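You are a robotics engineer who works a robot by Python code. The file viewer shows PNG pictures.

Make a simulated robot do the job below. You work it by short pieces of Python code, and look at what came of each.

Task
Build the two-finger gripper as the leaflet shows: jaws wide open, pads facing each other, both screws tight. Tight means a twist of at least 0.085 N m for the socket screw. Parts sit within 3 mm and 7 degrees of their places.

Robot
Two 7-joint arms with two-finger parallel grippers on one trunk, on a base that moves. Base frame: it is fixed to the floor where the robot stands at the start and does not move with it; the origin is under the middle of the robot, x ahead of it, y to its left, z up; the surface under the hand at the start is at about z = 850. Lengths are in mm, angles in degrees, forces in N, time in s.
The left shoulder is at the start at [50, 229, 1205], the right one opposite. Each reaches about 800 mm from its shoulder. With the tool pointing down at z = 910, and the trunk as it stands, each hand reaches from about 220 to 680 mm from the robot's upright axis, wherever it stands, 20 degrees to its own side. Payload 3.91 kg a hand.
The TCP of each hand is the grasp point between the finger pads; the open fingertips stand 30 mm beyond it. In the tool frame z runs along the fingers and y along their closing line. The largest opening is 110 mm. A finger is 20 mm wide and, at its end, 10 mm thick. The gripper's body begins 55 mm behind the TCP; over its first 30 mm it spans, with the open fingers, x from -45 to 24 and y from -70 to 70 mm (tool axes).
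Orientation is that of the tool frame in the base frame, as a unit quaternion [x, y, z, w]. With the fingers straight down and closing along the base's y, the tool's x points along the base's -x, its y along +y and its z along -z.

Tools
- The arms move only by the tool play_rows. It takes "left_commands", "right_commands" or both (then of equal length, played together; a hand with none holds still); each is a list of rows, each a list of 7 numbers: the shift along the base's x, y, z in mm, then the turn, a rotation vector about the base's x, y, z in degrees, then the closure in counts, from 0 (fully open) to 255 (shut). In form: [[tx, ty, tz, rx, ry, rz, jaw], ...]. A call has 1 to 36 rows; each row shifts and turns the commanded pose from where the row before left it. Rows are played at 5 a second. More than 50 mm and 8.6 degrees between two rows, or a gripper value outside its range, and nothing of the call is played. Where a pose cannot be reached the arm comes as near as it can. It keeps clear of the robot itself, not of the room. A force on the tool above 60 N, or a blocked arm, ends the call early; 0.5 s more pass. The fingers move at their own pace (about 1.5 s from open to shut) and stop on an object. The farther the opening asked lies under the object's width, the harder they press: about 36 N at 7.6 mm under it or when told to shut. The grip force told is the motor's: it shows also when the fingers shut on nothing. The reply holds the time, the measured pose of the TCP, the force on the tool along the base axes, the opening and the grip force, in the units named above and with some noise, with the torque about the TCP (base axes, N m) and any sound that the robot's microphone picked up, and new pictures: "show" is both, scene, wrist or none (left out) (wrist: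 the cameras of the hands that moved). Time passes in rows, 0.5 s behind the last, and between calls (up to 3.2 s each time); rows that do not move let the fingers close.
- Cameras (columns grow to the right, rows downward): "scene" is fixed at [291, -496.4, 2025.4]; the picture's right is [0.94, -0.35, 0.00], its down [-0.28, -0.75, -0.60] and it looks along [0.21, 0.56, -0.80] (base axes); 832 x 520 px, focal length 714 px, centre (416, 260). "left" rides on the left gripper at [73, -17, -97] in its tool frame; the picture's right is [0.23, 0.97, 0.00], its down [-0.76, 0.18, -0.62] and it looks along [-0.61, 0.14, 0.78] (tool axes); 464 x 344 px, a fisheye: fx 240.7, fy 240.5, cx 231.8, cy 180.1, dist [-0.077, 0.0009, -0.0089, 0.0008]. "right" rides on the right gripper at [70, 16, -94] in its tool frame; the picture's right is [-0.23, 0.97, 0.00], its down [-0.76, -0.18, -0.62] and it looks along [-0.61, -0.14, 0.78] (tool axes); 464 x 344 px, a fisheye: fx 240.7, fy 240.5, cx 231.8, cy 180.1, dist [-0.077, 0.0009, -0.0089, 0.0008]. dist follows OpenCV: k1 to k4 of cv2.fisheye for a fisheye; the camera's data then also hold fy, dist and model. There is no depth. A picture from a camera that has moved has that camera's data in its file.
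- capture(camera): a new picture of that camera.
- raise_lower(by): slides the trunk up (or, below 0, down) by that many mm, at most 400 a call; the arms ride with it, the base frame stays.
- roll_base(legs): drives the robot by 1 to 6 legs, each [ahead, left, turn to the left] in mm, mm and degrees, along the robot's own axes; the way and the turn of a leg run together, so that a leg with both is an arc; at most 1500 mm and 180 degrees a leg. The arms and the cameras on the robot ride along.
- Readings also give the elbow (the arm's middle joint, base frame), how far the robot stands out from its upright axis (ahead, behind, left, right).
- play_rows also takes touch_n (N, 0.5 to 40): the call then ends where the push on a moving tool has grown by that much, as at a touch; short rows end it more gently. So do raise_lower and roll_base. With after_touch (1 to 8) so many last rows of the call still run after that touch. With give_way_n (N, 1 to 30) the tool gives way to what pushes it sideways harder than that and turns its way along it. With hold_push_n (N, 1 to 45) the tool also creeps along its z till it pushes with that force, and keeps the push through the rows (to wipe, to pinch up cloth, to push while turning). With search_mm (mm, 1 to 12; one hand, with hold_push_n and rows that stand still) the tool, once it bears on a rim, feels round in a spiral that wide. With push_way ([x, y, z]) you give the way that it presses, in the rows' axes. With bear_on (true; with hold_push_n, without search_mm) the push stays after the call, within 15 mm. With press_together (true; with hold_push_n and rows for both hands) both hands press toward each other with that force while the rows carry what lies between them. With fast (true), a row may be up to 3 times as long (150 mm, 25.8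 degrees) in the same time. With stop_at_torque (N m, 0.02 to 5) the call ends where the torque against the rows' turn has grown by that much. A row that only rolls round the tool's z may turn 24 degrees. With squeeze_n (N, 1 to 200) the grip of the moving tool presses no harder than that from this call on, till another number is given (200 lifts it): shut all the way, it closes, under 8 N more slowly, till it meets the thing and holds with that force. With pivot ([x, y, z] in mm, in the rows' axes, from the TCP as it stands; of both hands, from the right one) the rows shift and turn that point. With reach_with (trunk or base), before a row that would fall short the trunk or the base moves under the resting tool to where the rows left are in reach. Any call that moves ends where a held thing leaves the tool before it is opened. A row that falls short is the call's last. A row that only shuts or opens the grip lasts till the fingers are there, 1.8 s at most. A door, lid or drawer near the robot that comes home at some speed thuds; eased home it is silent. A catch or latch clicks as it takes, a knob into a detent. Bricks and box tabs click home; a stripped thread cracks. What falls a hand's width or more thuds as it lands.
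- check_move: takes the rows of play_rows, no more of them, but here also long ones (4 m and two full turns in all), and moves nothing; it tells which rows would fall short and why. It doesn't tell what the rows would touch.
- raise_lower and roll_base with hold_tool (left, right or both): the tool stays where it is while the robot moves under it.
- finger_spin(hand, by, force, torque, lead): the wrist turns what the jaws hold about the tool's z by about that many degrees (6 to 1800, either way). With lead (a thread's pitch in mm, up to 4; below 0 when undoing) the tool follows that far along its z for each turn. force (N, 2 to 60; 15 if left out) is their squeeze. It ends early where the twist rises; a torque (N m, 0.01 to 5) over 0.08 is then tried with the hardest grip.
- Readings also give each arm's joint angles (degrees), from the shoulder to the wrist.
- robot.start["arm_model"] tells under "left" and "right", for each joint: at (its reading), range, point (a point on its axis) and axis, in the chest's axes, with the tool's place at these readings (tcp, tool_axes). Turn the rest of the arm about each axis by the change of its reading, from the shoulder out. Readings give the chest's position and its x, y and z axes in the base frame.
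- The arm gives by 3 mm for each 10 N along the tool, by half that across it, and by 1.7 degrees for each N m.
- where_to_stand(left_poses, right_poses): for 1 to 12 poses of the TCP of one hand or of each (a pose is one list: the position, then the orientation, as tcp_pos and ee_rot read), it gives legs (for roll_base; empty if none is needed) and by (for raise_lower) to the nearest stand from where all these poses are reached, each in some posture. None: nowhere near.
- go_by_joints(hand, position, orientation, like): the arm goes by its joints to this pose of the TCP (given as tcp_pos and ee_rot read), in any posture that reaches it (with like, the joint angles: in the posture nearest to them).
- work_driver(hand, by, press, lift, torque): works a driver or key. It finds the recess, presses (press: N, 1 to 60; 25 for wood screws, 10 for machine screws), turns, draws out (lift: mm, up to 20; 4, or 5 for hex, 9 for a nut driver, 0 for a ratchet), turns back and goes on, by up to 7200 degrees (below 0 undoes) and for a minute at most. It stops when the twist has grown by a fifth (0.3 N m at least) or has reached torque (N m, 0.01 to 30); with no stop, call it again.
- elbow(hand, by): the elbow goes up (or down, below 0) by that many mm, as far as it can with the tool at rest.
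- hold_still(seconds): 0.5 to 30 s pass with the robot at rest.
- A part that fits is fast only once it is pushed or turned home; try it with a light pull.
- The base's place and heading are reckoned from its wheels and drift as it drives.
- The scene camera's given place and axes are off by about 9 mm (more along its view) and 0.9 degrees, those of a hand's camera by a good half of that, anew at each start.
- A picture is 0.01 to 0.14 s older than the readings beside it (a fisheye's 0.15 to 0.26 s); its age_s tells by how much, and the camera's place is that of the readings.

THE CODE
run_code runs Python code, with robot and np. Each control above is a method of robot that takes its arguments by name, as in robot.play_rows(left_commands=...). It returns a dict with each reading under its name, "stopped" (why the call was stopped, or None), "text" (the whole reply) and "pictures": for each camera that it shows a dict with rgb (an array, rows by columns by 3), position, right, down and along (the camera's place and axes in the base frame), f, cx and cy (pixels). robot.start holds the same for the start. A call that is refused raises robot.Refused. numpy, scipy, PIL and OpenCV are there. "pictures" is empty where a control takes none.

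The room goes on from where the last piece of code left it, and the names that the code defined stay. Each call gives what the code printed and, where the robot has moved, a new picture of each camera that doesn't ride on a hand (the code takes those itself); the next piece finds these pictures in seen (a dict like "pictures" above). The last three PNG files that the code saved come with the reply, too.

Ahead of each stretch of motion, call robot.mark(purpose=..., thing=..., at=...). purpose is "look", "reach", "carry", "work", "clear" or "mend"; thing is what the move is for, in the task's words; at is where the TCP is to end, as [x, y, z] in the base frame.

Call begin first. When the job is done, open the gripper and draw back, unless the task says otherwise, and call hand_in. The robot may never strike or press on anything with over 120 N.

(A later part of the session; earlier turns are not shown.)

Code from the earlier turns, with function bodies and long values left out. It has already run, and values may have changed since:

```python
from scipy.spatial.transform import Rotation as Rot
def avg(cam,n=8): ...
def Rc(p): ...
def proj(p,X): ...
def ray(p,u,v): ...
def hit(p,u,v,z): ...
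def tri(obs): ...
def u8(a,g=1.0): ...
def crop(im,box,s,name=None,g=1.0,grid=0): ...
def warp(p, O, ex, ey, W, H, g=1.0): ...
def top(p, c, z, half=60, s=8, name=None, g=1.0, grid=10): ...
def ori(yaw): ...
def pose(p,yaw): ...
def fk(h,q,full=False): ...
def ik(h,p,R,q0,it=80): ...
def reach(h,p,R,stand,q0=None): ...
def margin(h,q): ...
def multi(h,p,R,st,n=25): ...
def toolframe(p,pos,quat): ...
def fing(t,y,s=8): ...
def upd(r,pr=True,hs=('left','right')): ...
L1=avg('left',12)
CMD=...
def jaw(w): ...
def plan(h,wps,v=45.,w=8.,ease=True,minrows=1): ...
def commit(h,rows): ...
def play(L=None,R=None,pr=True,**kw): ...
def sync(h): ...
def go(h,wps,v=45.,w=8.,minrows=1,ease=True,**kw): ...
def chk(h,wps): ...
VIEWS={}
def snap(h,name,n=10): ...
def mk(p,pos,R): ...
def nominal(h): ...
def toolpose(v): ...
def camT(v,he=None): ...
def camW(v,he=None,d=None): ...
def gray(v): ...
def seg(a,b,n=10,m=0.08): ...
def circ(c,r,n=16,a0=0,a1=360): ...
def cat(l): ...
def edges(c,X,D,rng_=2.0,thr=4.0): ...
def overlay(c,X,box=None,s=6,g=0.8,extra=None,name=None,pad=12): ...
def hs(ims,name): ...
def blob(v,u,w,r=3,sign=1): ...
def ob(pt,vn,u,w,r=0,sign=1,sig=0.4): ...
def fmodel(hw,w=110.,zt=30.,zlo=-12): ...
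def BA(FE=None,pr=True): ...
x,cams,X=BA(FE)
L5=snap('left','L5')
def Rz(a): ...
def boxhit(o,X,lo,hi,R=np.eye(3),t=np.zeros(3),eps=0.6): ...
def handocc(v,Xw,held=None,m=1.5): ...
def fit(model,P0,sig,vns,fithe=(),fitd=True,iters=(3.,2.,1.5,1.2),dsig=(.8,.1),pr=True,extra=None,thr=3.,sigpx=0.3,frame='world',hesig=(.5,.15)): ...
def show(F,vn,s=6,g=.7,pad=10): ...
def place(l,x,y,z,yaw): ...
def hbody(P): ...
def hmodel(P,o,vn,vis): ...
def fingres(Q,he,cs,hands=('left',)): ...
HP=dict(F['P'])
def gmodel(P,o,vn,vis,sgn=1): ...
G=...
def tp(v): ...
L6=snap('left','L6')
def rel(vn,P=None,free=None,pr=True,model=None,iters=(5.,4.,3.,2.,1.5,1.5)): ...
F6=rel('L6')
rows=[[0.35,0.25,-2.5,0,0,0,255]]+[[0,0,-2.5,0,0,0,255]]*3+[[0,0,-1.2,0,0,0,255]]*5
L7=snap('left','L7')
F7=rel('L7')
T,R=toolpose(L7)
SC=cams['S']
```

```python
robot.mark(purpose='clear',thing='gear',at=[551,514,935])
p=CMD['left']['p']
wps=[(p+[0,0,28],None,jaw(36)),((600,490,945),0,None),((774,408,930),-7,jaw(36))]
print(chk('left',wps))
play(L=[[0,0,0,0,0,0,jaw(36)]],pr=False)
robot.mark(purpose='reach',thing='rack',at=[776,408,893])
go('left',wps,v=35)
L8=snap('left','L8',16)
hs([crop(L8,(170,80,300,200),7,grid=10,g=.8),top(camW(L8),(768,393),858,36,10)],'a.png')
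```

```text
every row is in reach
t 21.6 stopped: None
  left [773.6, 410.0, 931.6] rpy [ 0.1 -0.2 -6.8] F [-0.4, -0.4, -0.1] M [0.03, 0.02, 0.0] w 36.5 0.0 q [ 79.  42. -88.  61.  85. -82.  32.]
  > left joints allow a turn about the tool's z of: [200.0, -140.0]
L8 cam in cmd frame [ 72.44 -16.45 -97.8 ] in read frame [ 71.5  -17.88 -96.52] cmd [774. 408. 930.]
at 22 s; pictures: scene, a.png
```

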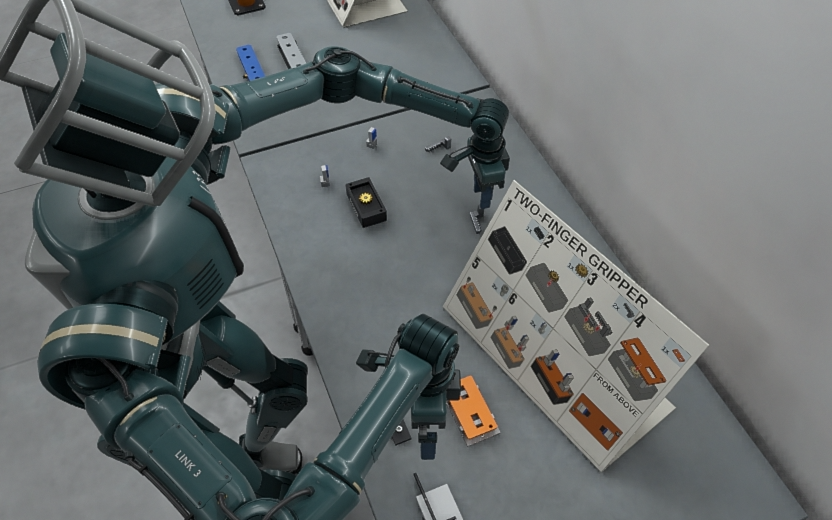

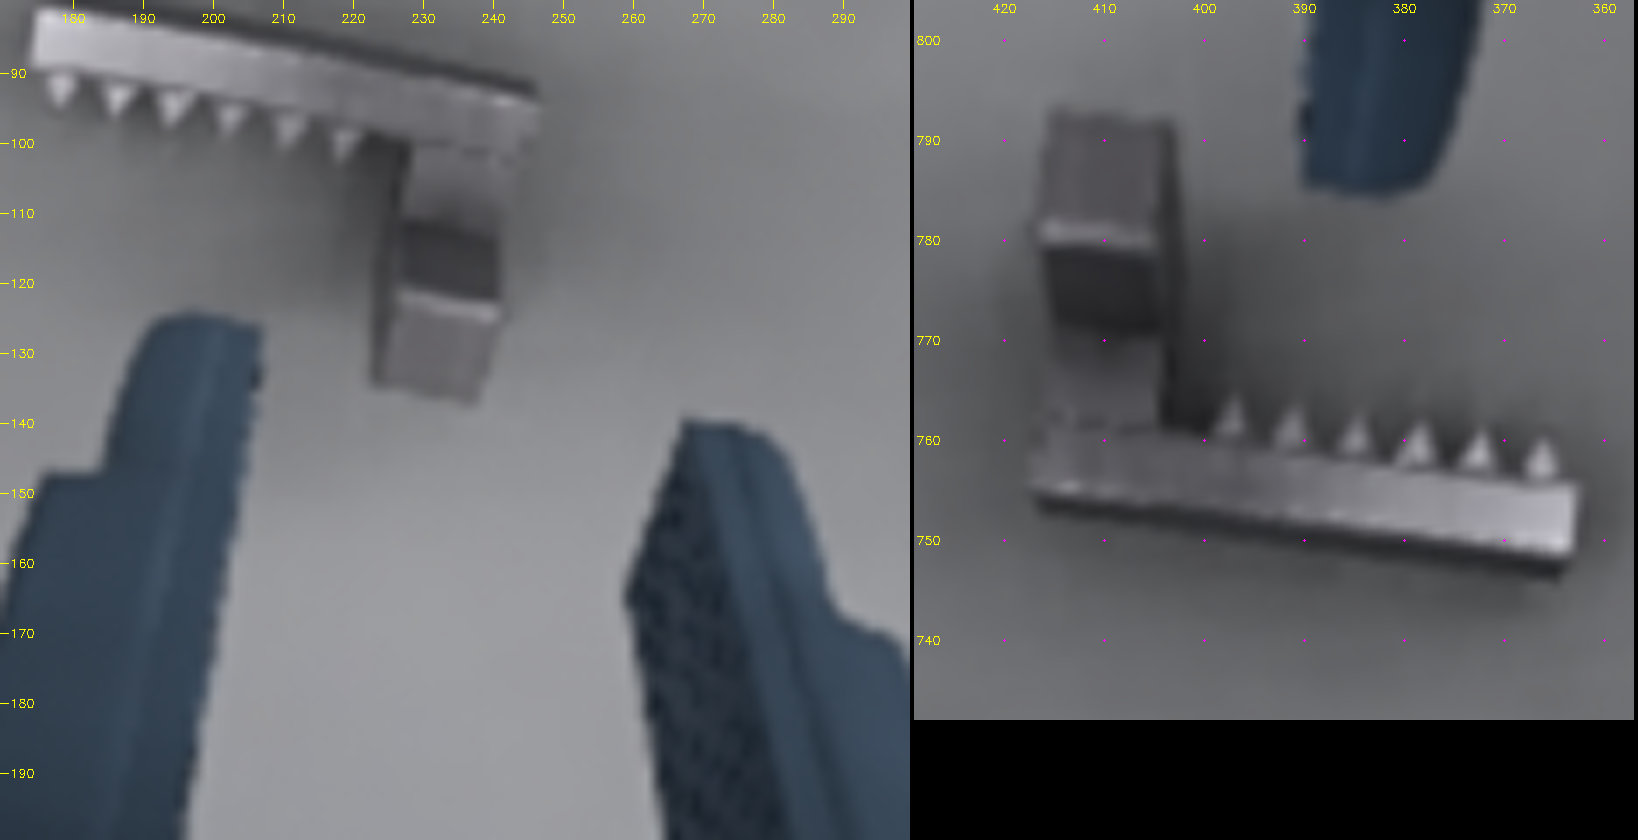

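```python
def rbody(P):
    return [([P['bx0'],P['by1'],0],[P['bx1'],P['by0'],P['hb']]),([P['bx1'],-P['py'],0],[0,P['py'],P['hb']]),([-P['px'],-P['py'],0],[P['px'],P['py'],P['hp']])]
def rlocal(P):
    bx0,bx1,by0,by1,hb,hp,px,py=[P[k] for k in('bx0','bx1','by0','by1','hb','hp','px','py')]
    l=[seg([bx0,by0,hb],[bx0,by1,hb],20),seg([bx0,by0,0],[bx0,by1,0],20),seg([bx0,by1,hb],[bx1,by1,hb],5,.2),seg([bx0,by0,hb],[bx1,by0,hb],5,.2)]
    for s in(-1,1):
        l+=[seg([bx1,s*py,hb],[-px,s*py,hb],5,.15),seg([-px,s*py,hb],[-px,s*py,hp],6,.15),seg([-px,s*py,hp],[px,s*py,hp],6,.15),seg([s*px,-py,hp],[s*px,py,hp],6,.15)]
    l+=[seg([-px,-py,hb],[-px,py,hb],6,.15)]
    for k in range(6):
        y=P['t0']-k*P['pitch']
        for s in(-1,1): l.append(seg([bx1,y+s*P['tw0'],hb],[bx1+4.3,y+s*P['tw1'],hb],4,.25))
        if k<5: l.append(seg([bx1,y-2.6,hb],[bx1,y-3.7,hb],1,.5))
    return l
def rmodel(P,o,vn,vis):
    X,D=place(rlocal(P),P['x'],P['y'],P['z'],P['yaw'])
    if not vis: return X,D
    R=Rz(P['yaw']);t=np.array([P['x'],P['y'],P['z']])
    return X,D,~np.any([boxhit(o,X,lo,hi,R,t,.3) for lo,hi in rbody(P)],0)
RP0=dict(x=776,y=408.8,z=849.5,yaw=-6.8,bx0=-22,bx1=-15,by0=6.5,by1=-47.5,hb=8.5,hp=27,px=5.5,py=5.7,t0=-13.3,pitch=6.283,tw0=1.8,tw1=.4)
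c=camW(L8)
for z in (872,876,880): print(z,[hit(c,u,v,z) for u,v in[(226,122),(241,124.5),(238,137.5),(224,135)]])
RF=fit(rmodel,RP0,dict(x=3,y=3,z=1,yaw=2,bx0=2,bx1=2,by0=2,by1=2,hb=1.5,hp=4,px=1,py=1,t0=1.5,tw0=.4,tw1=.3),['L8'],fitd=False,iters=(3,2.5,2,1.5,1.2))
hs([show(RF,'L8',12)],'a.png')
```

```text
872 [array([773.61, 404.24, 872.  ]), array([774.37, 415.19, 872.  ]), array([785.39, 414.45, 872.  ]), array([784.46, 403.91, 872.  ])]
876 [array([771.74, 404.11, 876.  ]), array([772.47, 414.78, 876.  ]), array([783.22, 414.06, 876.  ]), array([782.31, 403.79, 876.  ])]
880 [array([769.87, 403.99, 880.  ]), array([770.58, 414.37, 880.  ]), array([781.04, 413.67, 880.  ]), array([780.16, 403.67, 880.  ])]
{'x': '776.52±0.29', 'y': '408.69±0.07', 'z': '848.68±0.61', 'yaw': '-7.26±0.17', 'bx0': '-22.06±0.20', 'bx1': '-15.44±0.22', 'by0': '6.46±0.17', 'by1': '-48.39±0.21', 'hb': '9.08±0.30', 'hp': '28.23±0.46', 'px': '5.78±0.09', 'py': '5.78±0.07', 't0': '-13.11±0.12', 'tw0': '2.52±0.14', 'tw1': '0.29±0.12'}
  L8 149 med 0.16 rms 0.31 None
at 22 s; pictures: a.png
```

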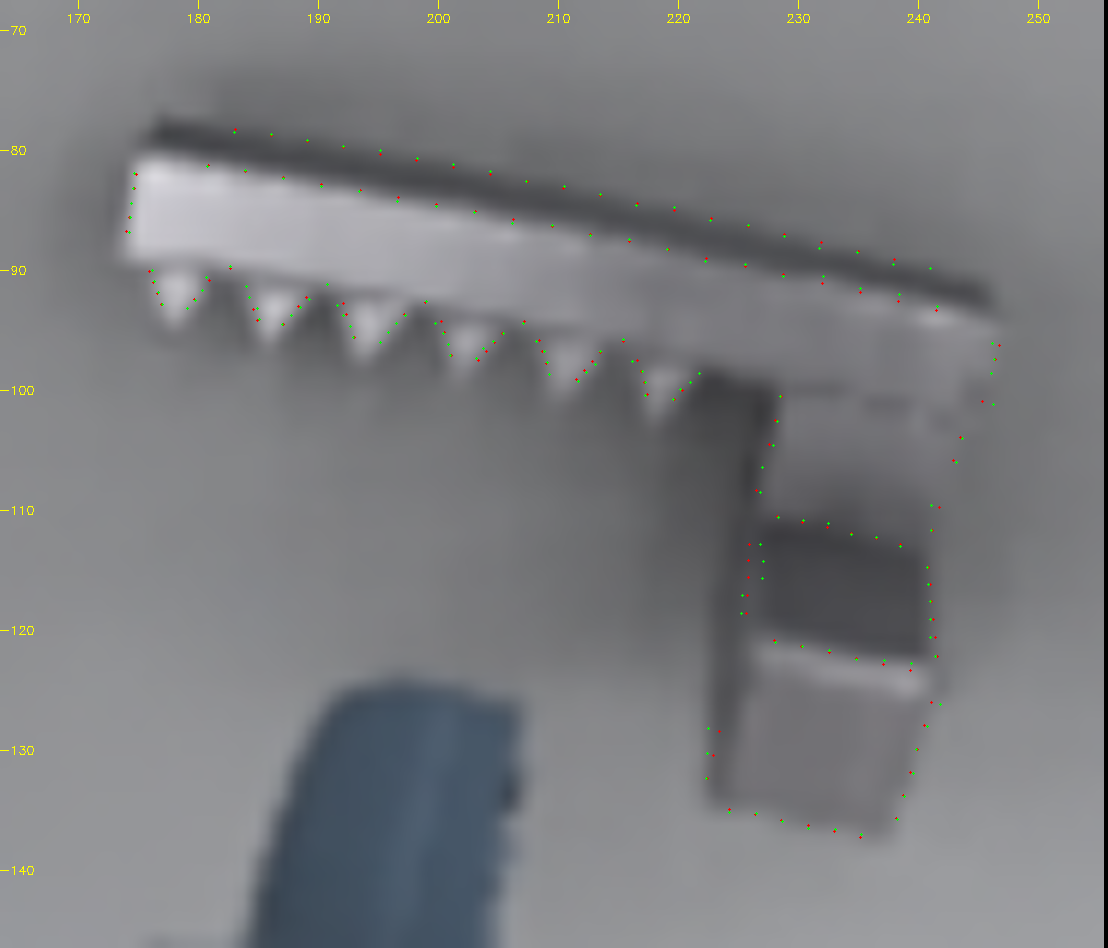

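```python
RP=dict(RF['P']);T,R=toolpose(L8);print(T)
def yawof(R): return np.degrees(np.arctan2(-R[0,1],R[1,1]))
def cyaw(h): return yawof(CMD[h]['R'].as_matrix())
d=np.array([RP['x'],RP['y'],RP['z']+42.5])-T;print(d,yawof(R))
p=CMD['left']['p']
dR=Rot.from_euler('z',RP['yaw']-yawof(R),degrees=True)
go('left',[(p+[d[0],d[1],-16],dR*CMD['left']['R'],jaw(26)),(p+d,None,jaw(24))],v=12)
play(L=[[0,0,0,0,0,0,255]],squeeze_n=30)
L9=snap('left','L9',16)
hs([crop(L9,(150,90,300,200),8,grid=10,g=.8)],'a.png')
```

```text
[775.68 410.09 930.48]
[  0.84  -1.4  -39.31] -6.614794520545811
t 22.9 stopped: None
  left [774.0, 408.1, 891.1] rpy [ 0.1  0.  -7.2] F [0.2, 0.5, -0.5] M [0.03, 0.01, -0.02] w 25.2 0.1 q [ 76.  40. -90.  57.  86. -77.  30.]
  > left joints allow a turn about the tool's z of: [200.0, -140.0]
t 23.9 stopped: None
  left [774.4, 408.6, 891.0] rpy [ 0.   0.  -7.2] F [0.8, 0.0, 0.5] M [-0.02, -0.01, -0.02] w 11.0 30.4 q [ 76.  40. -90.  57.  86. -77.  30.]
  > left joints allow a turn about the tool's z of: [200.0, -140.0]
L9 cam in cmd frame [ 72.71 -17.13 -98.11] in read frame [ 72.14 -18.52 -97.8 ] cmd [774.84 406.6  890.69]
at 24 s; pictures: scene, a.png
```

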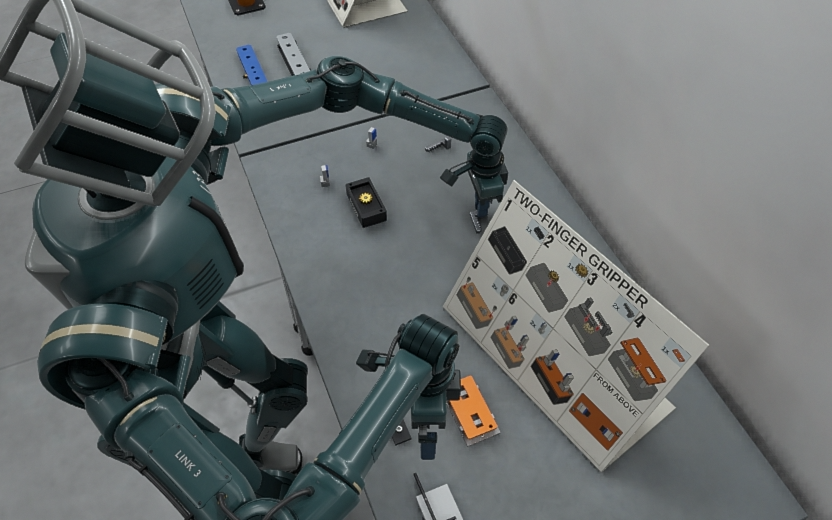

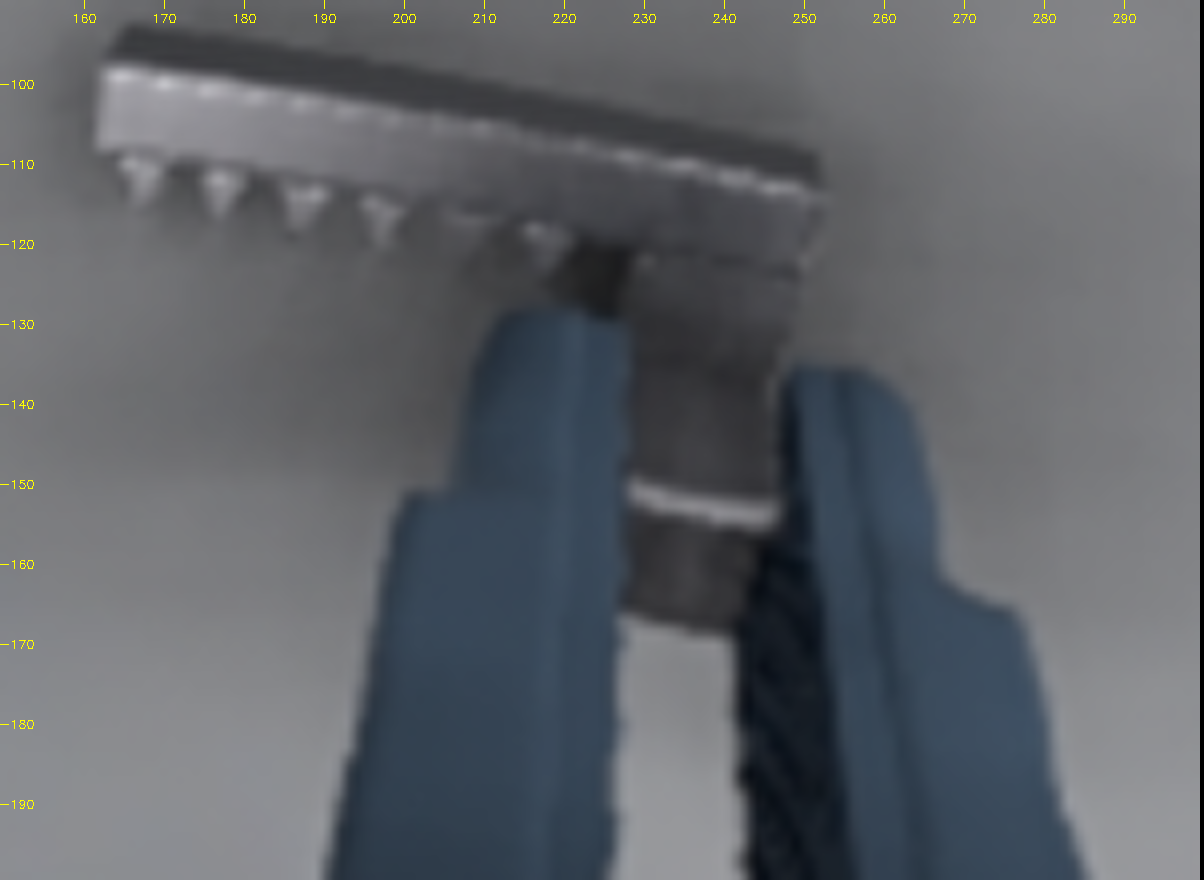

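```python
HW0=np.array([550.8,514.2,880.3]);HY=2.75
tgt=HW0+Rz(HY)@[0,32,0]+[0,0,49]
robot.mark(purpose='carry',thing='rack',at=[float(tgt[0]),float(tgt[1]),914])
p=CMD['left']['p']
go('left',[(p+[-8,5,32],None,None),((720,440,940),-3,None),((575,530,940),HY,None),(tgt+[0,-1,0],HY,None)],v=36)
L10=snap('left','L10',16)
RHELD=[([-7,-7,12],[7,7,44]),([5,-7,32],[23,7,44]),([10,-49,32],[23,7,44])]
L10['held']=RHELD
F10=rel('L10')
def heldfit(vn,model,P,free,init,iters=(3,2.5,2,1.5,1.2),pr=True):
    v=VIEWS[vn];T,R=toolpose(v);Q=dict(P);q=T+R@init[:3];Q.update(x=q[0],y=q[1],z=q[2],yaw=yawof(R)+init[3])
    h=v.get('held');v['held']=[];v['d']=None
    F=fit(model,Q,free,[vn],fitd=False,iters=iters,pr=pr);v['held']=h or []
    F['tool']=np.r_[R.T@(np.array([F['P'][k] for k in 'xyz'])-T),F['P']['yaw']-yawof(R)];print('in tool',F['tool'])
    return F
K9=heldfit('L9',rmodel,RP,dict(x=2,y=2,z=2,yaw=2),[0,0,42.5,0])
K10=heldfit('L10',rmodel,RP,dict(x=2,y=2,z=2,yaw=2),[0,0,42.5,0])
hs([show(F10,'L10',8)],'a.png');hs([show(K10,'L10',8),show(K9,'L9',8)],'b.png')
```

```text
t 26.4 stopped: None
  left [549.3, 545.4, 931.1] rpy [-0.1  0.   2.9] F [0.1, 0.1, -1.2] M [0.01, -0.01, 0.0] w 10.9 29.7 q [ 71.  91. -89. 122.  80. -75.  56.]
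  > left joints allow a turn about the tool's z of: [220.0, -110.0]
L10 cam in cmd frame [ 74.71 -15.8  -99.2 ] in read frame [ 74.79 -16.08 -97.36] cmd [549.26 545.16 929.3 ]
{'x': '551.61±0.06', 'y': '515.95±0.04', 'z': '880.72±0.11', 'yaw': '2.81±0.06'}
  L10 148 med 0.20 rms 0.36 None
{'x': '776.21±0.12', 'y': '408.37±0.06', 'z': '849.60±0.24', 'yaw': '-7.03±0.12'}
  L9 113 med 0.20 rms 0.36 None
in tool [ 0.32 -0.13 41.99  0.09]
{'x': '547.68±0.12', 'y': '547.20±0.05', 'z': '889.18±0.23', 'yaw': '3.44±0.15'}
  L10 116 med 0.32 rms 0.44 None
in tool [ 0.54 -0.13 41.76  0.62]
at 26 s; pictures: scene, a.png, b.png
```

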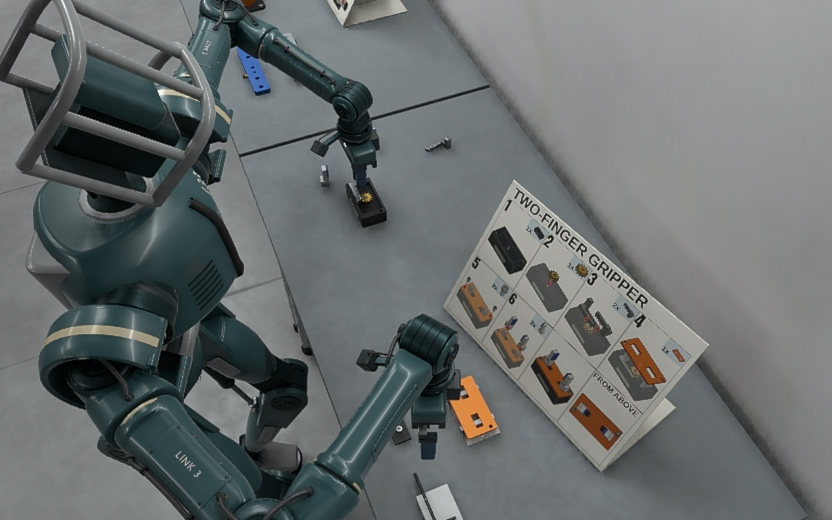

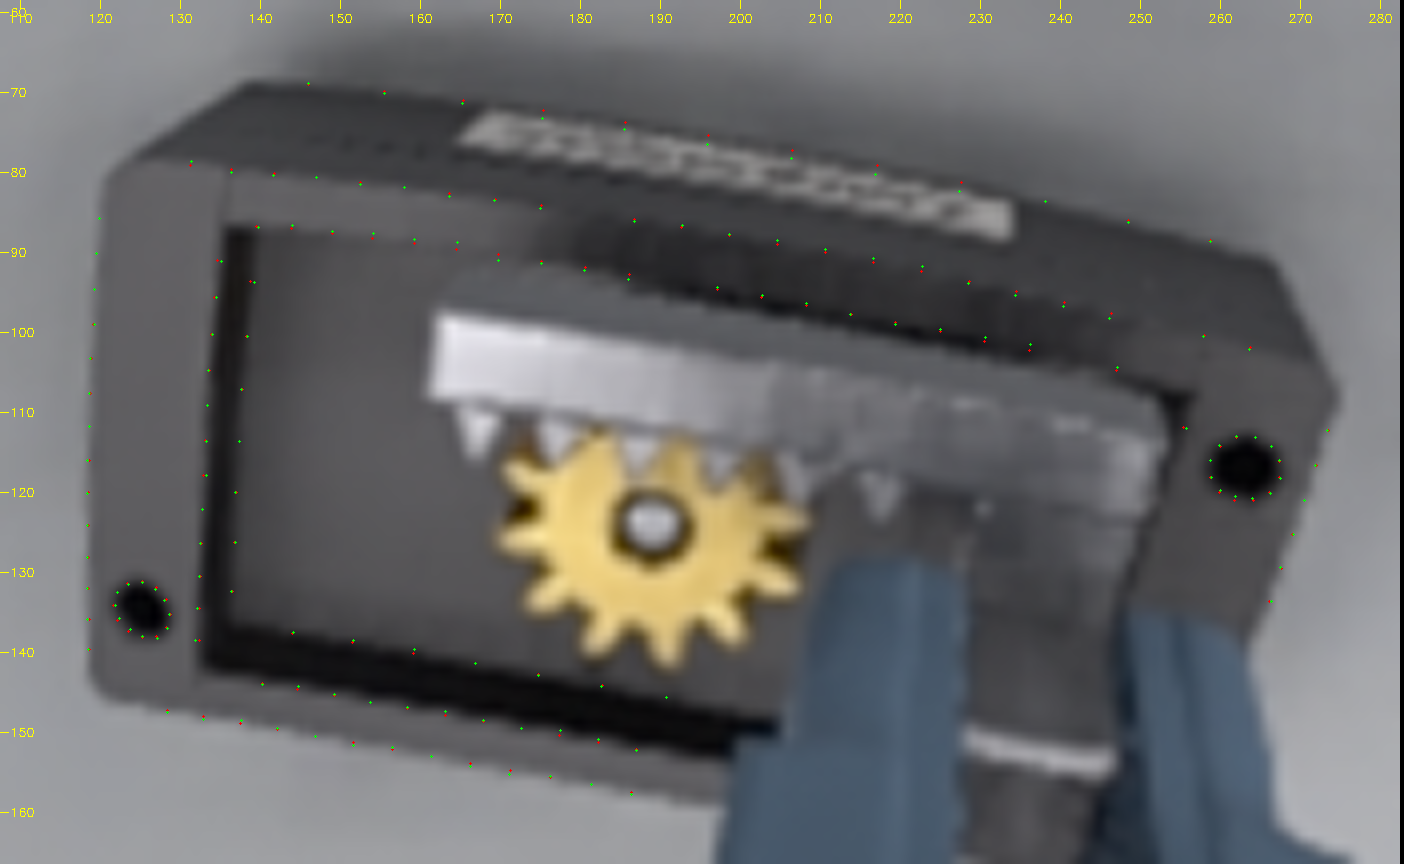

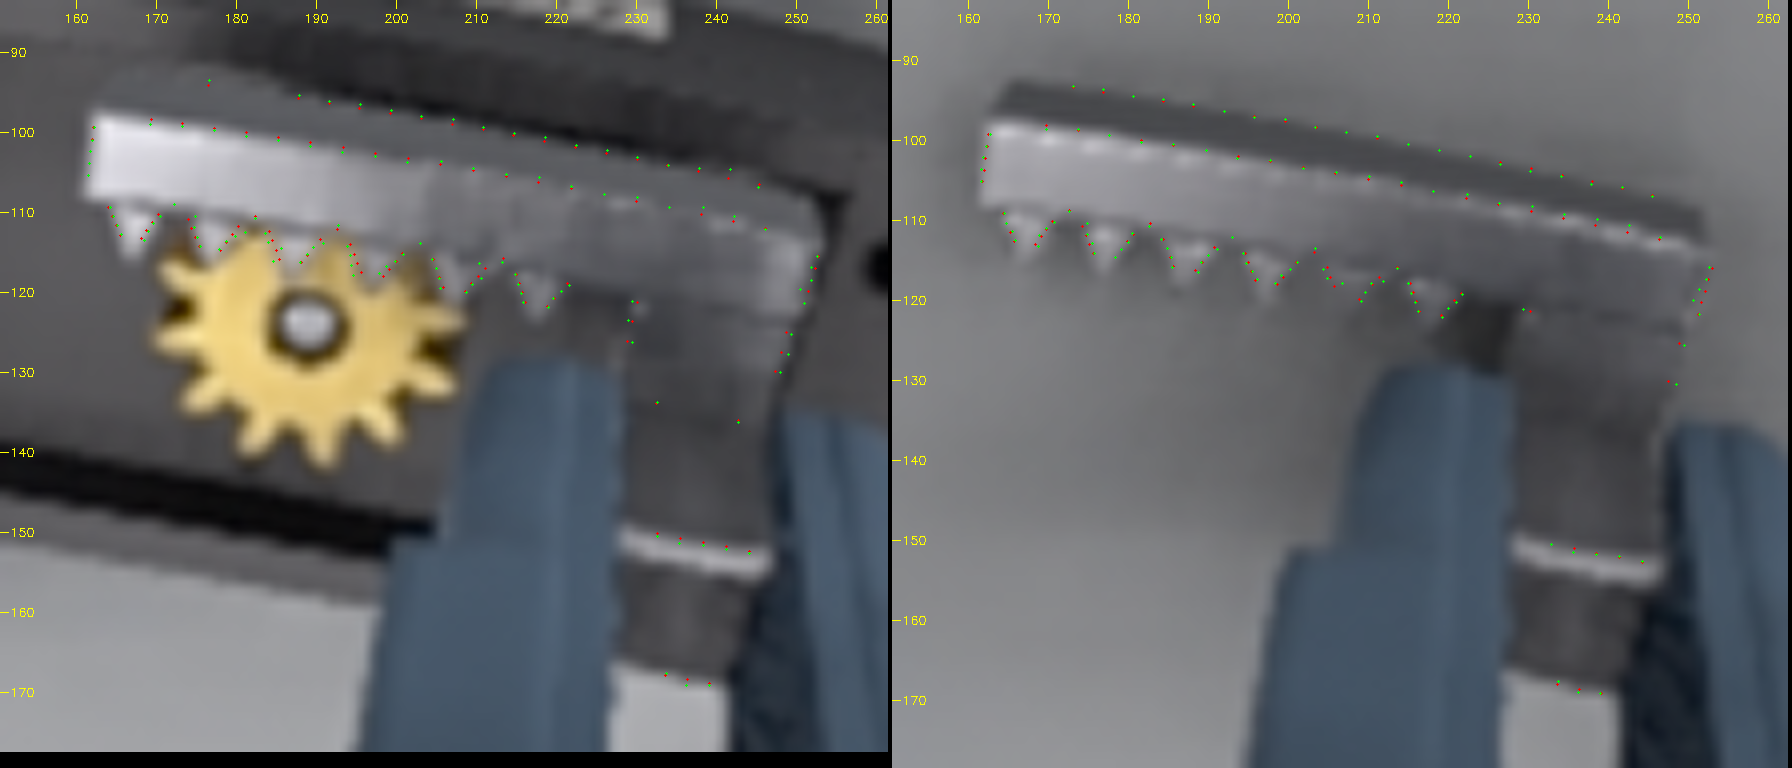

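```python
GP=dict(G['P'])
def gearfit(vn,Fh,yaw0=0,sel=None):
    H_=Fh['P'];Q=dict(GP);Q.update(x=H_['x'],y=H_['y'],z=H_['z']-0.8,yaw=H_['yaw']+yaw0)
    def gm(P,o,vn,vis):
        X,D=gmodel(P,o,vn,vis)
        if not vis: return X,D
        loc=(X-[H_['x'],H_['y'],0])@Rz(H_['yaw'])
        return X,D,(sel(loc) if sel else np.ones(len(X),bool))
    Fg=fit(gm,Q,dict(x=1,y=1,z=.5,yaw=8),[vn],fitd=False,iters=(2.5,2,1.5,1.2),thr=6,pr=False)
    Fg['loc']=inH(Fh,[Fg['P'][k] for k in 'xyz'],Fg['P']['yaw']);print('gear in housing',Fg['loc']);return Fg
def inH(Fh,X,yaw):
    H_=Fh['P'];return np.r_[Rz(H_['yaw']).T@(np.array(X)-[H_[k] for k in 'xyz']),yaw-H_['yaw']]
def heldinH(vn,Fh,t):
    T,R=toolpose(VIEWS[vn]);return inH(Fh,T+R@np.array(t[:3]),yawof(R)+t[3])
G10=gearfit('L10',F10,0,lambda l:l[:,0]>0)
RT=[0.42,-0.13,41.9,0.3]
cur=heldinH('L10',F10,RT);print('rack in housing',cur)
def corr(h,Fh,dl,dyaw=0,**kw):
    d=Rz(Fh['P']['yaw'])@np.array(dl,float);c=CMD[h]
    return go(h,[(c['p']+d,Rot.from_euler('z',dyaw,degrees=True)*c['R'],None)],**kw)
yp=31.96+G10['loc'][1]-np.radians(G10['loc'][3])*12;print(yp)
corr('left',F10,[0-cur[0],yp-cur[1],2.0-cur[2]],-cur[3],v=4)
L11=snap('left','L11',16);L11['held']=RHELD
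F11=rel('L11');print('rack in housing',heldinH('L11',F11,RT))
hs([show(G10,'L10',8),show(F11,'L11',7)],'a.png')
```

```text
gear in housing [ 0.34 -0.16 -0.42  0.54]
rack in housing [-2.27 31.4   8.31  0.3 ]
31.689260031428212
t 27.3 stopped: None
  left [551.4, 545.4, 923.3] rpy [-0.1  0.   2.9] F [0.4, 0.1, -0.2] M [0.02, 0.01, -0.02] w 10.9 29.9 q [ 70.  90. -90. 121.  80. -74.  55.]
  > left joints allow a turn about the tool's z of: [220.0, -110.0]
L11 cam in cmd frame [ 72.6  -16.67 -98.31] in read frame [ 72.59 -16.19 -97.96] cmd [551.52 545.56 922.99]
{'x': '551.80±0.05', 'y': '515.04±0.04', 'z': '879.63±0.10', 'yaw': '2.57±0.06'}
  L11 152 med 0.20 rms 0.33 None
rack in housing [ 1.4  32.19  2.03  0.58]
at 27 s; pictures: scene, a.png
```

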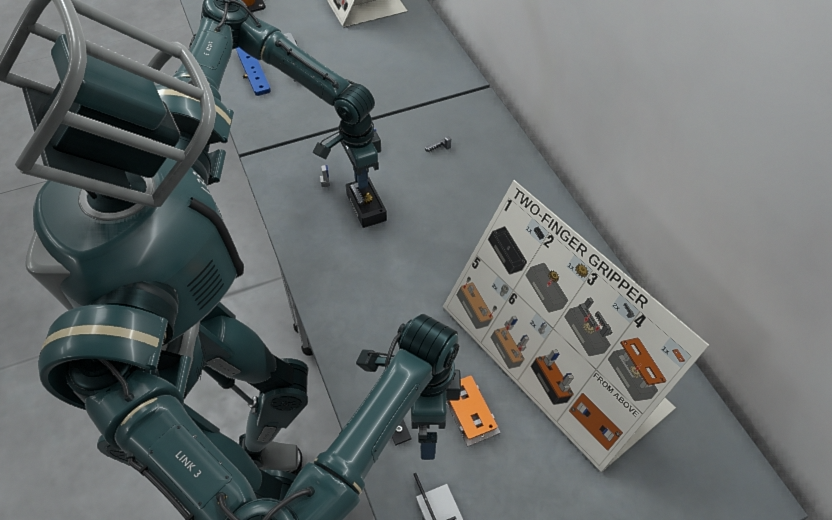

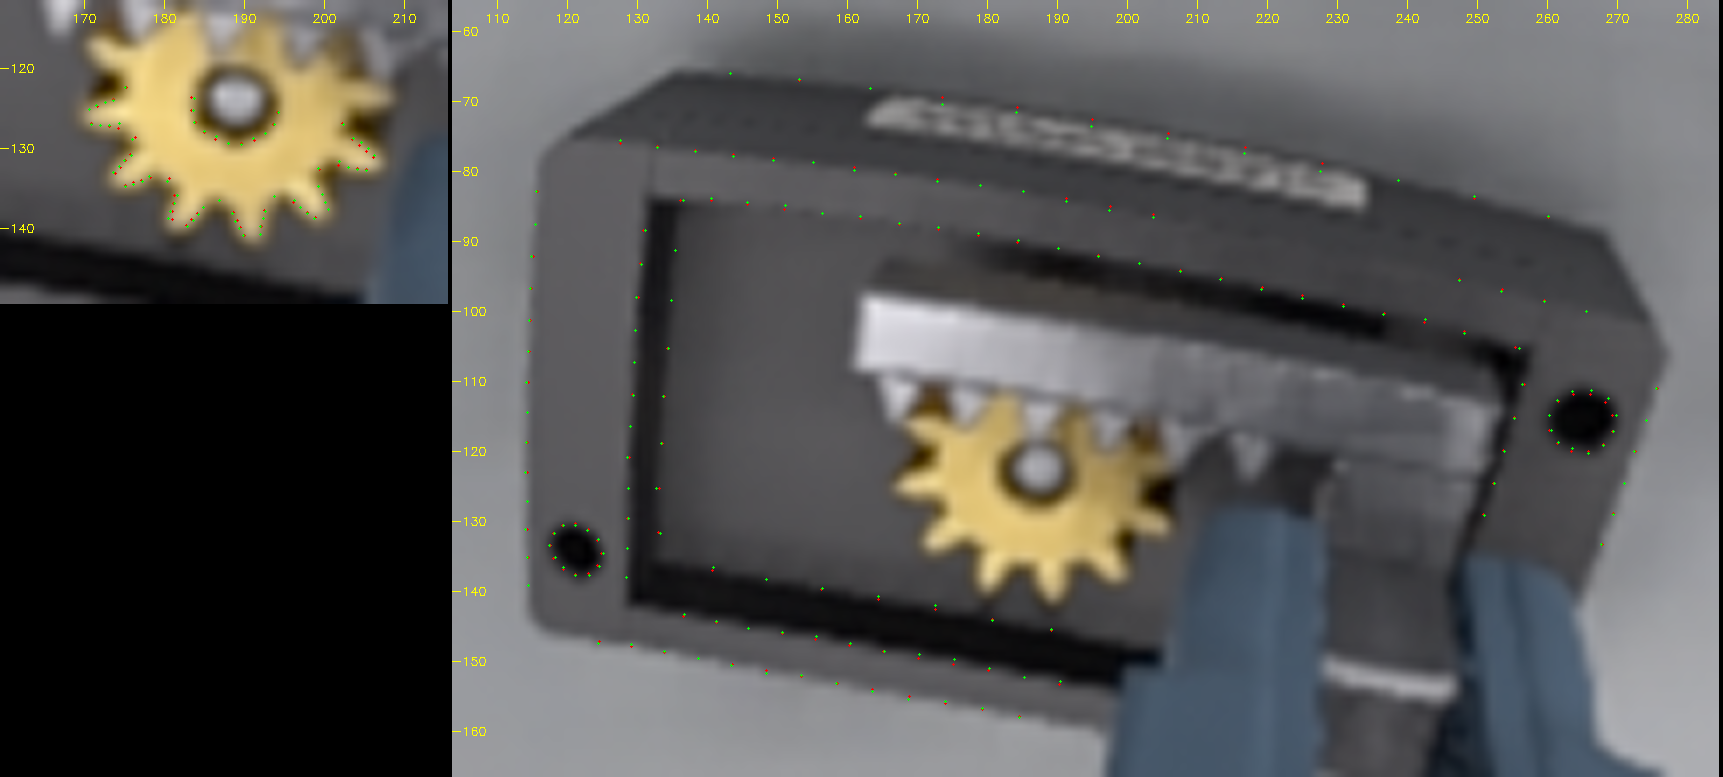

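```python
L12=snap('left','L12',16);L12['held']=RHELD
F12=rel('L12');cur=heldinH('L12',F12,RT);print('rack in housing',cur, L11['position'],L12['position'])
K12=heldfit('L12',rmodel,RP,dict(x=2,y=2,z=2,yaw=2),[0,0,42.,0])
```

```text
L12 cam in cmd frame [ 72.6  -16.67 -98.31] in read frame [ 72.59 -16.19 -97.96] cmd [551.52 545.56 922.99]
{'x': '551.80±0.05', 'y': '515.05±0.04', 'z': '879.62±0.10', 'yaw': '2.59±0.06'}
  L12 152 med 0.20 rms 0.32 None
rack in housing [ 1.41 32.18  2.05  0.56] [ 479.7  525.8 1021.3] [ 479.7  525.8 1021.3]
{'x': '551.51±0.12', 'y': '547.38±0.05', 'z': '882.15±0.23', 'yaw': '3.47±0.12'}
  L12 119 med 0.28 rms 0.39 None
in tool [ 0.66 -0.01 41.41  0.62]
at 27 s; pictures: none, as the robot has not moved
```

```python
RT=[0.55,-0.08,41.6,0.45]
cur=heldinH('L12',F12,RT);print(cur)
corr('left',F12,[0.1-cur[0],31.8-cur[1],0.8-cur[2]],-cur[3],v=4)
L13=snap('left','L13',12);L13['held']=RHELD
F13=rel('L13');cur=heldinH('L13',F13,RT);print('rack in housing',cur)
```

```text
[ 1.28 32.23  2.35  0.71]
t 27.9 stopped: None
  left [550.7, 545.6, 921.2] rpy [0.  0.1 2.3] F [0.4, -0.1, 0.1] M [-0.02, -0.01, -0.02] w 10.9 30.6 q [ 70.  90. -90. 121.  80. -73.  55.]
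  > left joints allow a turn about the tool's z of: [220.0, -110.0]
L13 cam in cmd frame [ 73.   -16.67 -98.46] in read frame [ 73.71 -16.47 -98.55] cmd [550.36 545.08 921.44]
{'x': '551.24±0.06', 'y': '515.72±0.04', 'z': '879.45±0.10', 'yaw': '2.73±0.06'}
  L13 150 med 0.19 rms 0.38 None
rack in housing [ 0.24 31.38  1.1   0.08]
at 28 s; pictures: scene
```

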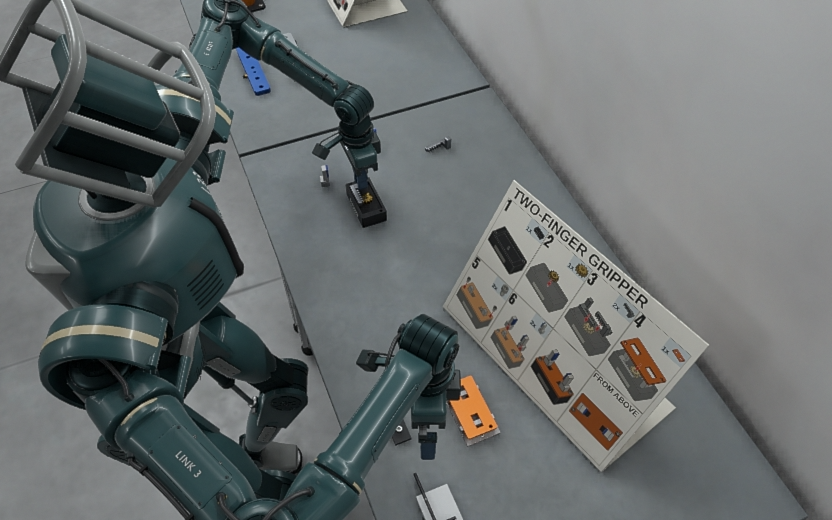

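```python
rows=[[-0.1,0.3,-1.2,0,0,0,255]]+[[0,0,-1.2,0,0,0,255]]*2+[[0,0,-2,0,0,0,255]]*3+[[0,0,-1.0,0,0,0,255]]*4
r=play(L=rows,touch_n=4)
L14=snap('left','L14',12);L14['held']=RHELD
F14=rel('L14');cur=heldinH('L14',F14,RT);print('rack in housing',cur)
hs([show(F14,'L14',8)],'a.png')
```

```text
t 30.0 stopped: stopped in row 8 (left hand): the force on the tool changed by as much as was asked; the commanded pose now lies on the row's line, as far along as the tool got
  left [550.2, 545.7, 913.2] rpy [0.  0.1 2.3] F [0.4, 0.1, 0.8] M [-0.03, 0.01, -0.01] w 10.9 29.9 q [ 69.  90. -90. 121.  79. -72.  55.]
  > left joints allow a turn about the tool's z of: [220.0, -110.0]
  > stopped in row 8 (left hand): the force on the tool changed by as much as was asked; the commanded pose now lies on the row's line, as far along as the tool got
L14 cam in cmd frame [ 73.75 -17.37 -98.15] in read frame [ 73.75 -17.37 -98.15] cmd [550.2 545.7 913.2]
{'x': '551.14±0.05', 'y': '515.00±0.04', 'z': '880.92±0.09', 'yaw': '2.90±0.05'}
  L14 153 med 0.20 rms 0.35 None
rack in housing [ 0.16 31.5  -8.62 -0.04]
at 30 s; pictures: scene, a.png
```

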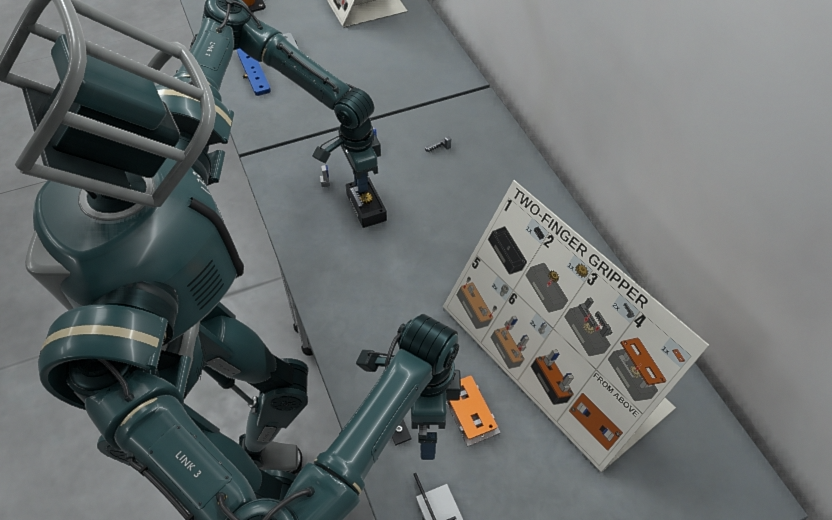

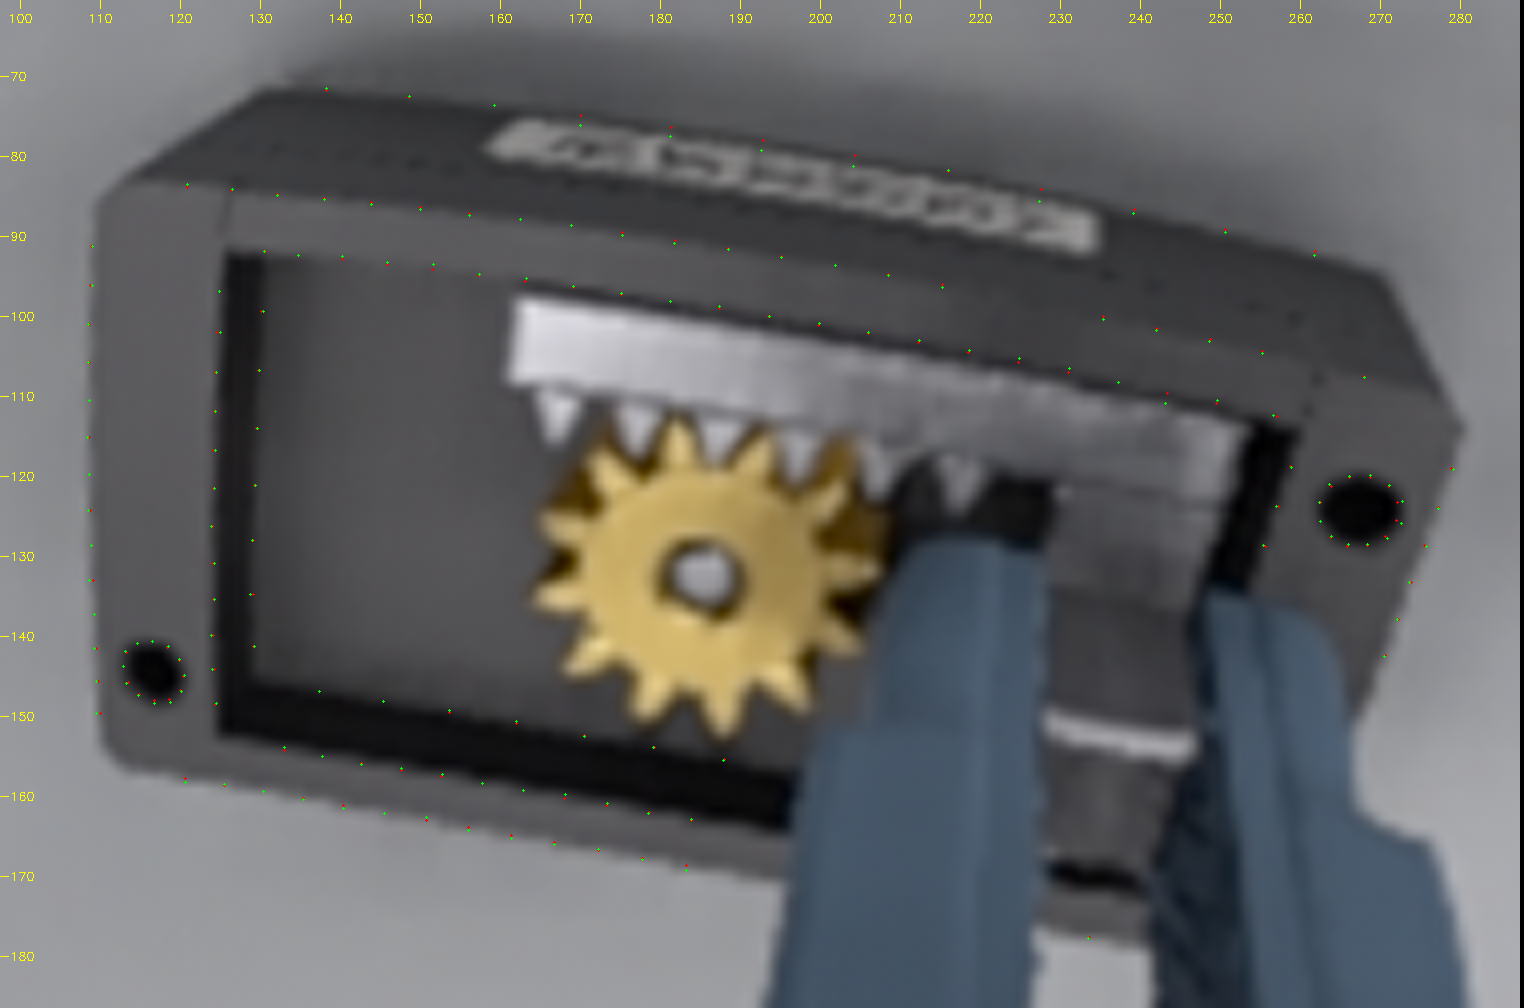

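```python
p=CMD['left']['p']
wps=[(p+[0,0,30],None,jaw(24)),((600,565,950),-15,jaw(28)),((785,625,930),-80,jaw(36))]
print(chk('left',wps))
robot.mark(purpose='clear',thing='rack',at=[550,546,943])
play(L=[[0,0,0,0,0,0,jaw(22)]],pr=False)
robot.mark(purpose='reach',thing='second rack',at=[786,625,891])
go('left',wps,v=35)
L15=snap('left','L15',16)
RP2=dict(RP);RP2.update(x=786,y=625,z=849.5,yaw=-80)
hs([top(camW(L15),(765,630),858,40,10),overlay(camW(L15),rmodel(RP2,None,None,False)[0],s=8)],'a.png')
```

```text
every row is in reach
t 33.7 stopped: None
  left [784.2, 625.0, 929.1] rpy [  0.1  -0.2 -80.3] F [-0.9, 0.5, 0.9] M [0.03, 0.01, -0.05] w 35.7 0.1 q [ 76.  59. -84.  49.  88. -81. -70.]
  > left joints allow a turn about the tool's z of: [100.0, -240.0]
L15 cam in cmd frame [ 73.09 -18.29 -96.8 ] in read frame [ 72.54 -17.69 -97.97] cmd [785. 625. 930.]
at 34 s; pictures: scene, a.png
```

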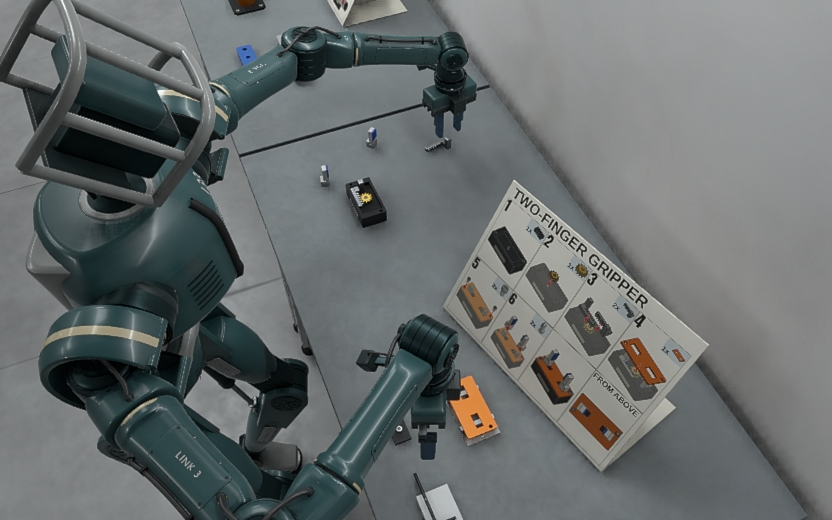

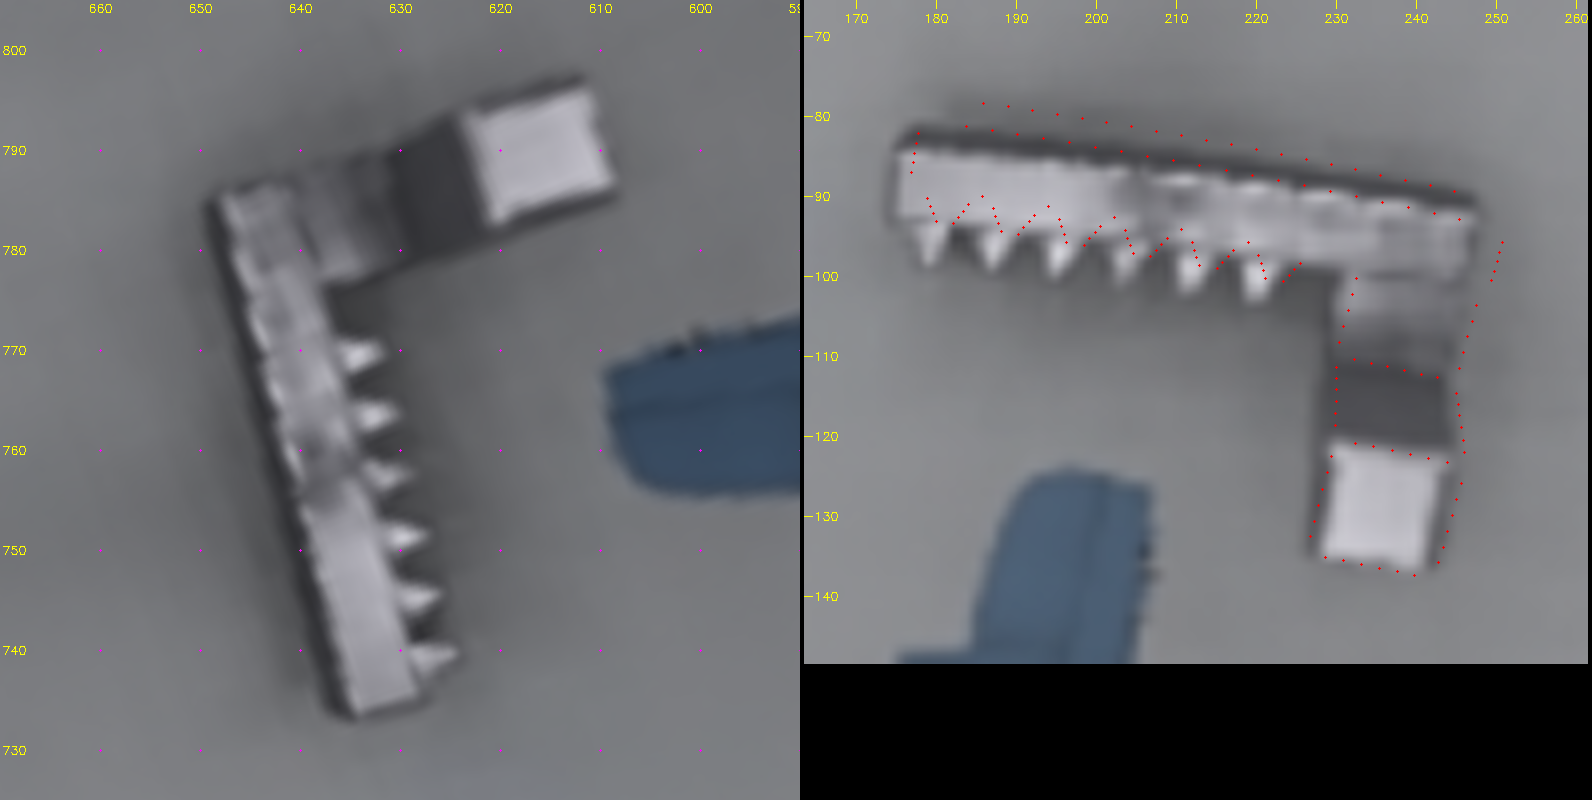

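```python
RP2.update(x=785,y=625,yaw=-76.5)
RF2=fit(rmodel,RP2,dict(x=3,y=3,z=1,yaw=2),['L15'],fitd=False,iters=(3,2.5,2,1.5,1.2))
hs([show(RF2,'L15',8)],'a.png')
Q=RF2['P'];T,R=toolpose(L15)
d=np.array([Q['x'],Q['y'],Q['z']+42.0])-T;print(d,Q['yaw']-yawof(R))
assert abs(d[2]+38)<3 and np.hypot(*d[:2])<4
p=CMD['left']['p'];dR=Rot.from_euler('z',Q['yaw']-yawof(R),degrees=True)
go('left',[(p+[d[0],d[1],-16],dR*CMD['left']['R'],jaw(26)),(p+d,None,jaw(24))],v=12)
play(L=[[0,0,0,0,0,0,255]],squeeze_n=30)
L16=snap('left','L16',16)
K16=heldfit('L16',rmodel,RP,dict(x=2,y=2,z=2,yaw=2),[0,0,42.,0])
hs([show(K16,'L16',8)],'b.png')
```

```text
{'x': '785.55±0.04', 'y': '624.54±0.12', 'z': '848.00±0.29', 'yaw': '-76.22±0.13'}
  L15 145 med 0.20 rms 0.38 None
[  0.91   0.46 -39.37] 4.083634501585962
t 35.2 stopped: None
  left [786.5, 625.3, 890.3] rpy [  0.2  -0.1 -75.9] F [0.4, 0.3, -0.6] M [-0.01, -0.03, 0.03] w 25.1 0.0 q [ 72.  56. -84.  44.  89. -76. -68.]
  > left joints allow a turn about the tool's z of: [100.0, -240.0]
t 36.1 stopped: None
  left [786.4, 624.9, 890.3] rpy [  0.2  -0.1 -75.9] F [1.0, 0.0, 0.3] M [-0.01, 0.06, -0.02] w 11.0 28.0 q [ 72.  56. -83.  44.  89. -76. -68.]
  > left joints allow a turn about the tool's z of: [100.0, -240.0]
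L16 cam in cmd frame [ 72.89 -17.5  -96.87] in read frame [ 73.38 -17.39 -97.41] cmd [785.91 625.46 890.63]
{'x': '786.88±0.04', 'y': '624.31±0.13', 'z': '848.04±0.23', 'yaw': '-75.47±0.13'}
  L16 114 med 0.20 rms 0.39 None
in tool [-0.31 -0.17 42.02  0.42]
at 36 s; pictures: scene, a.png, b.png
```

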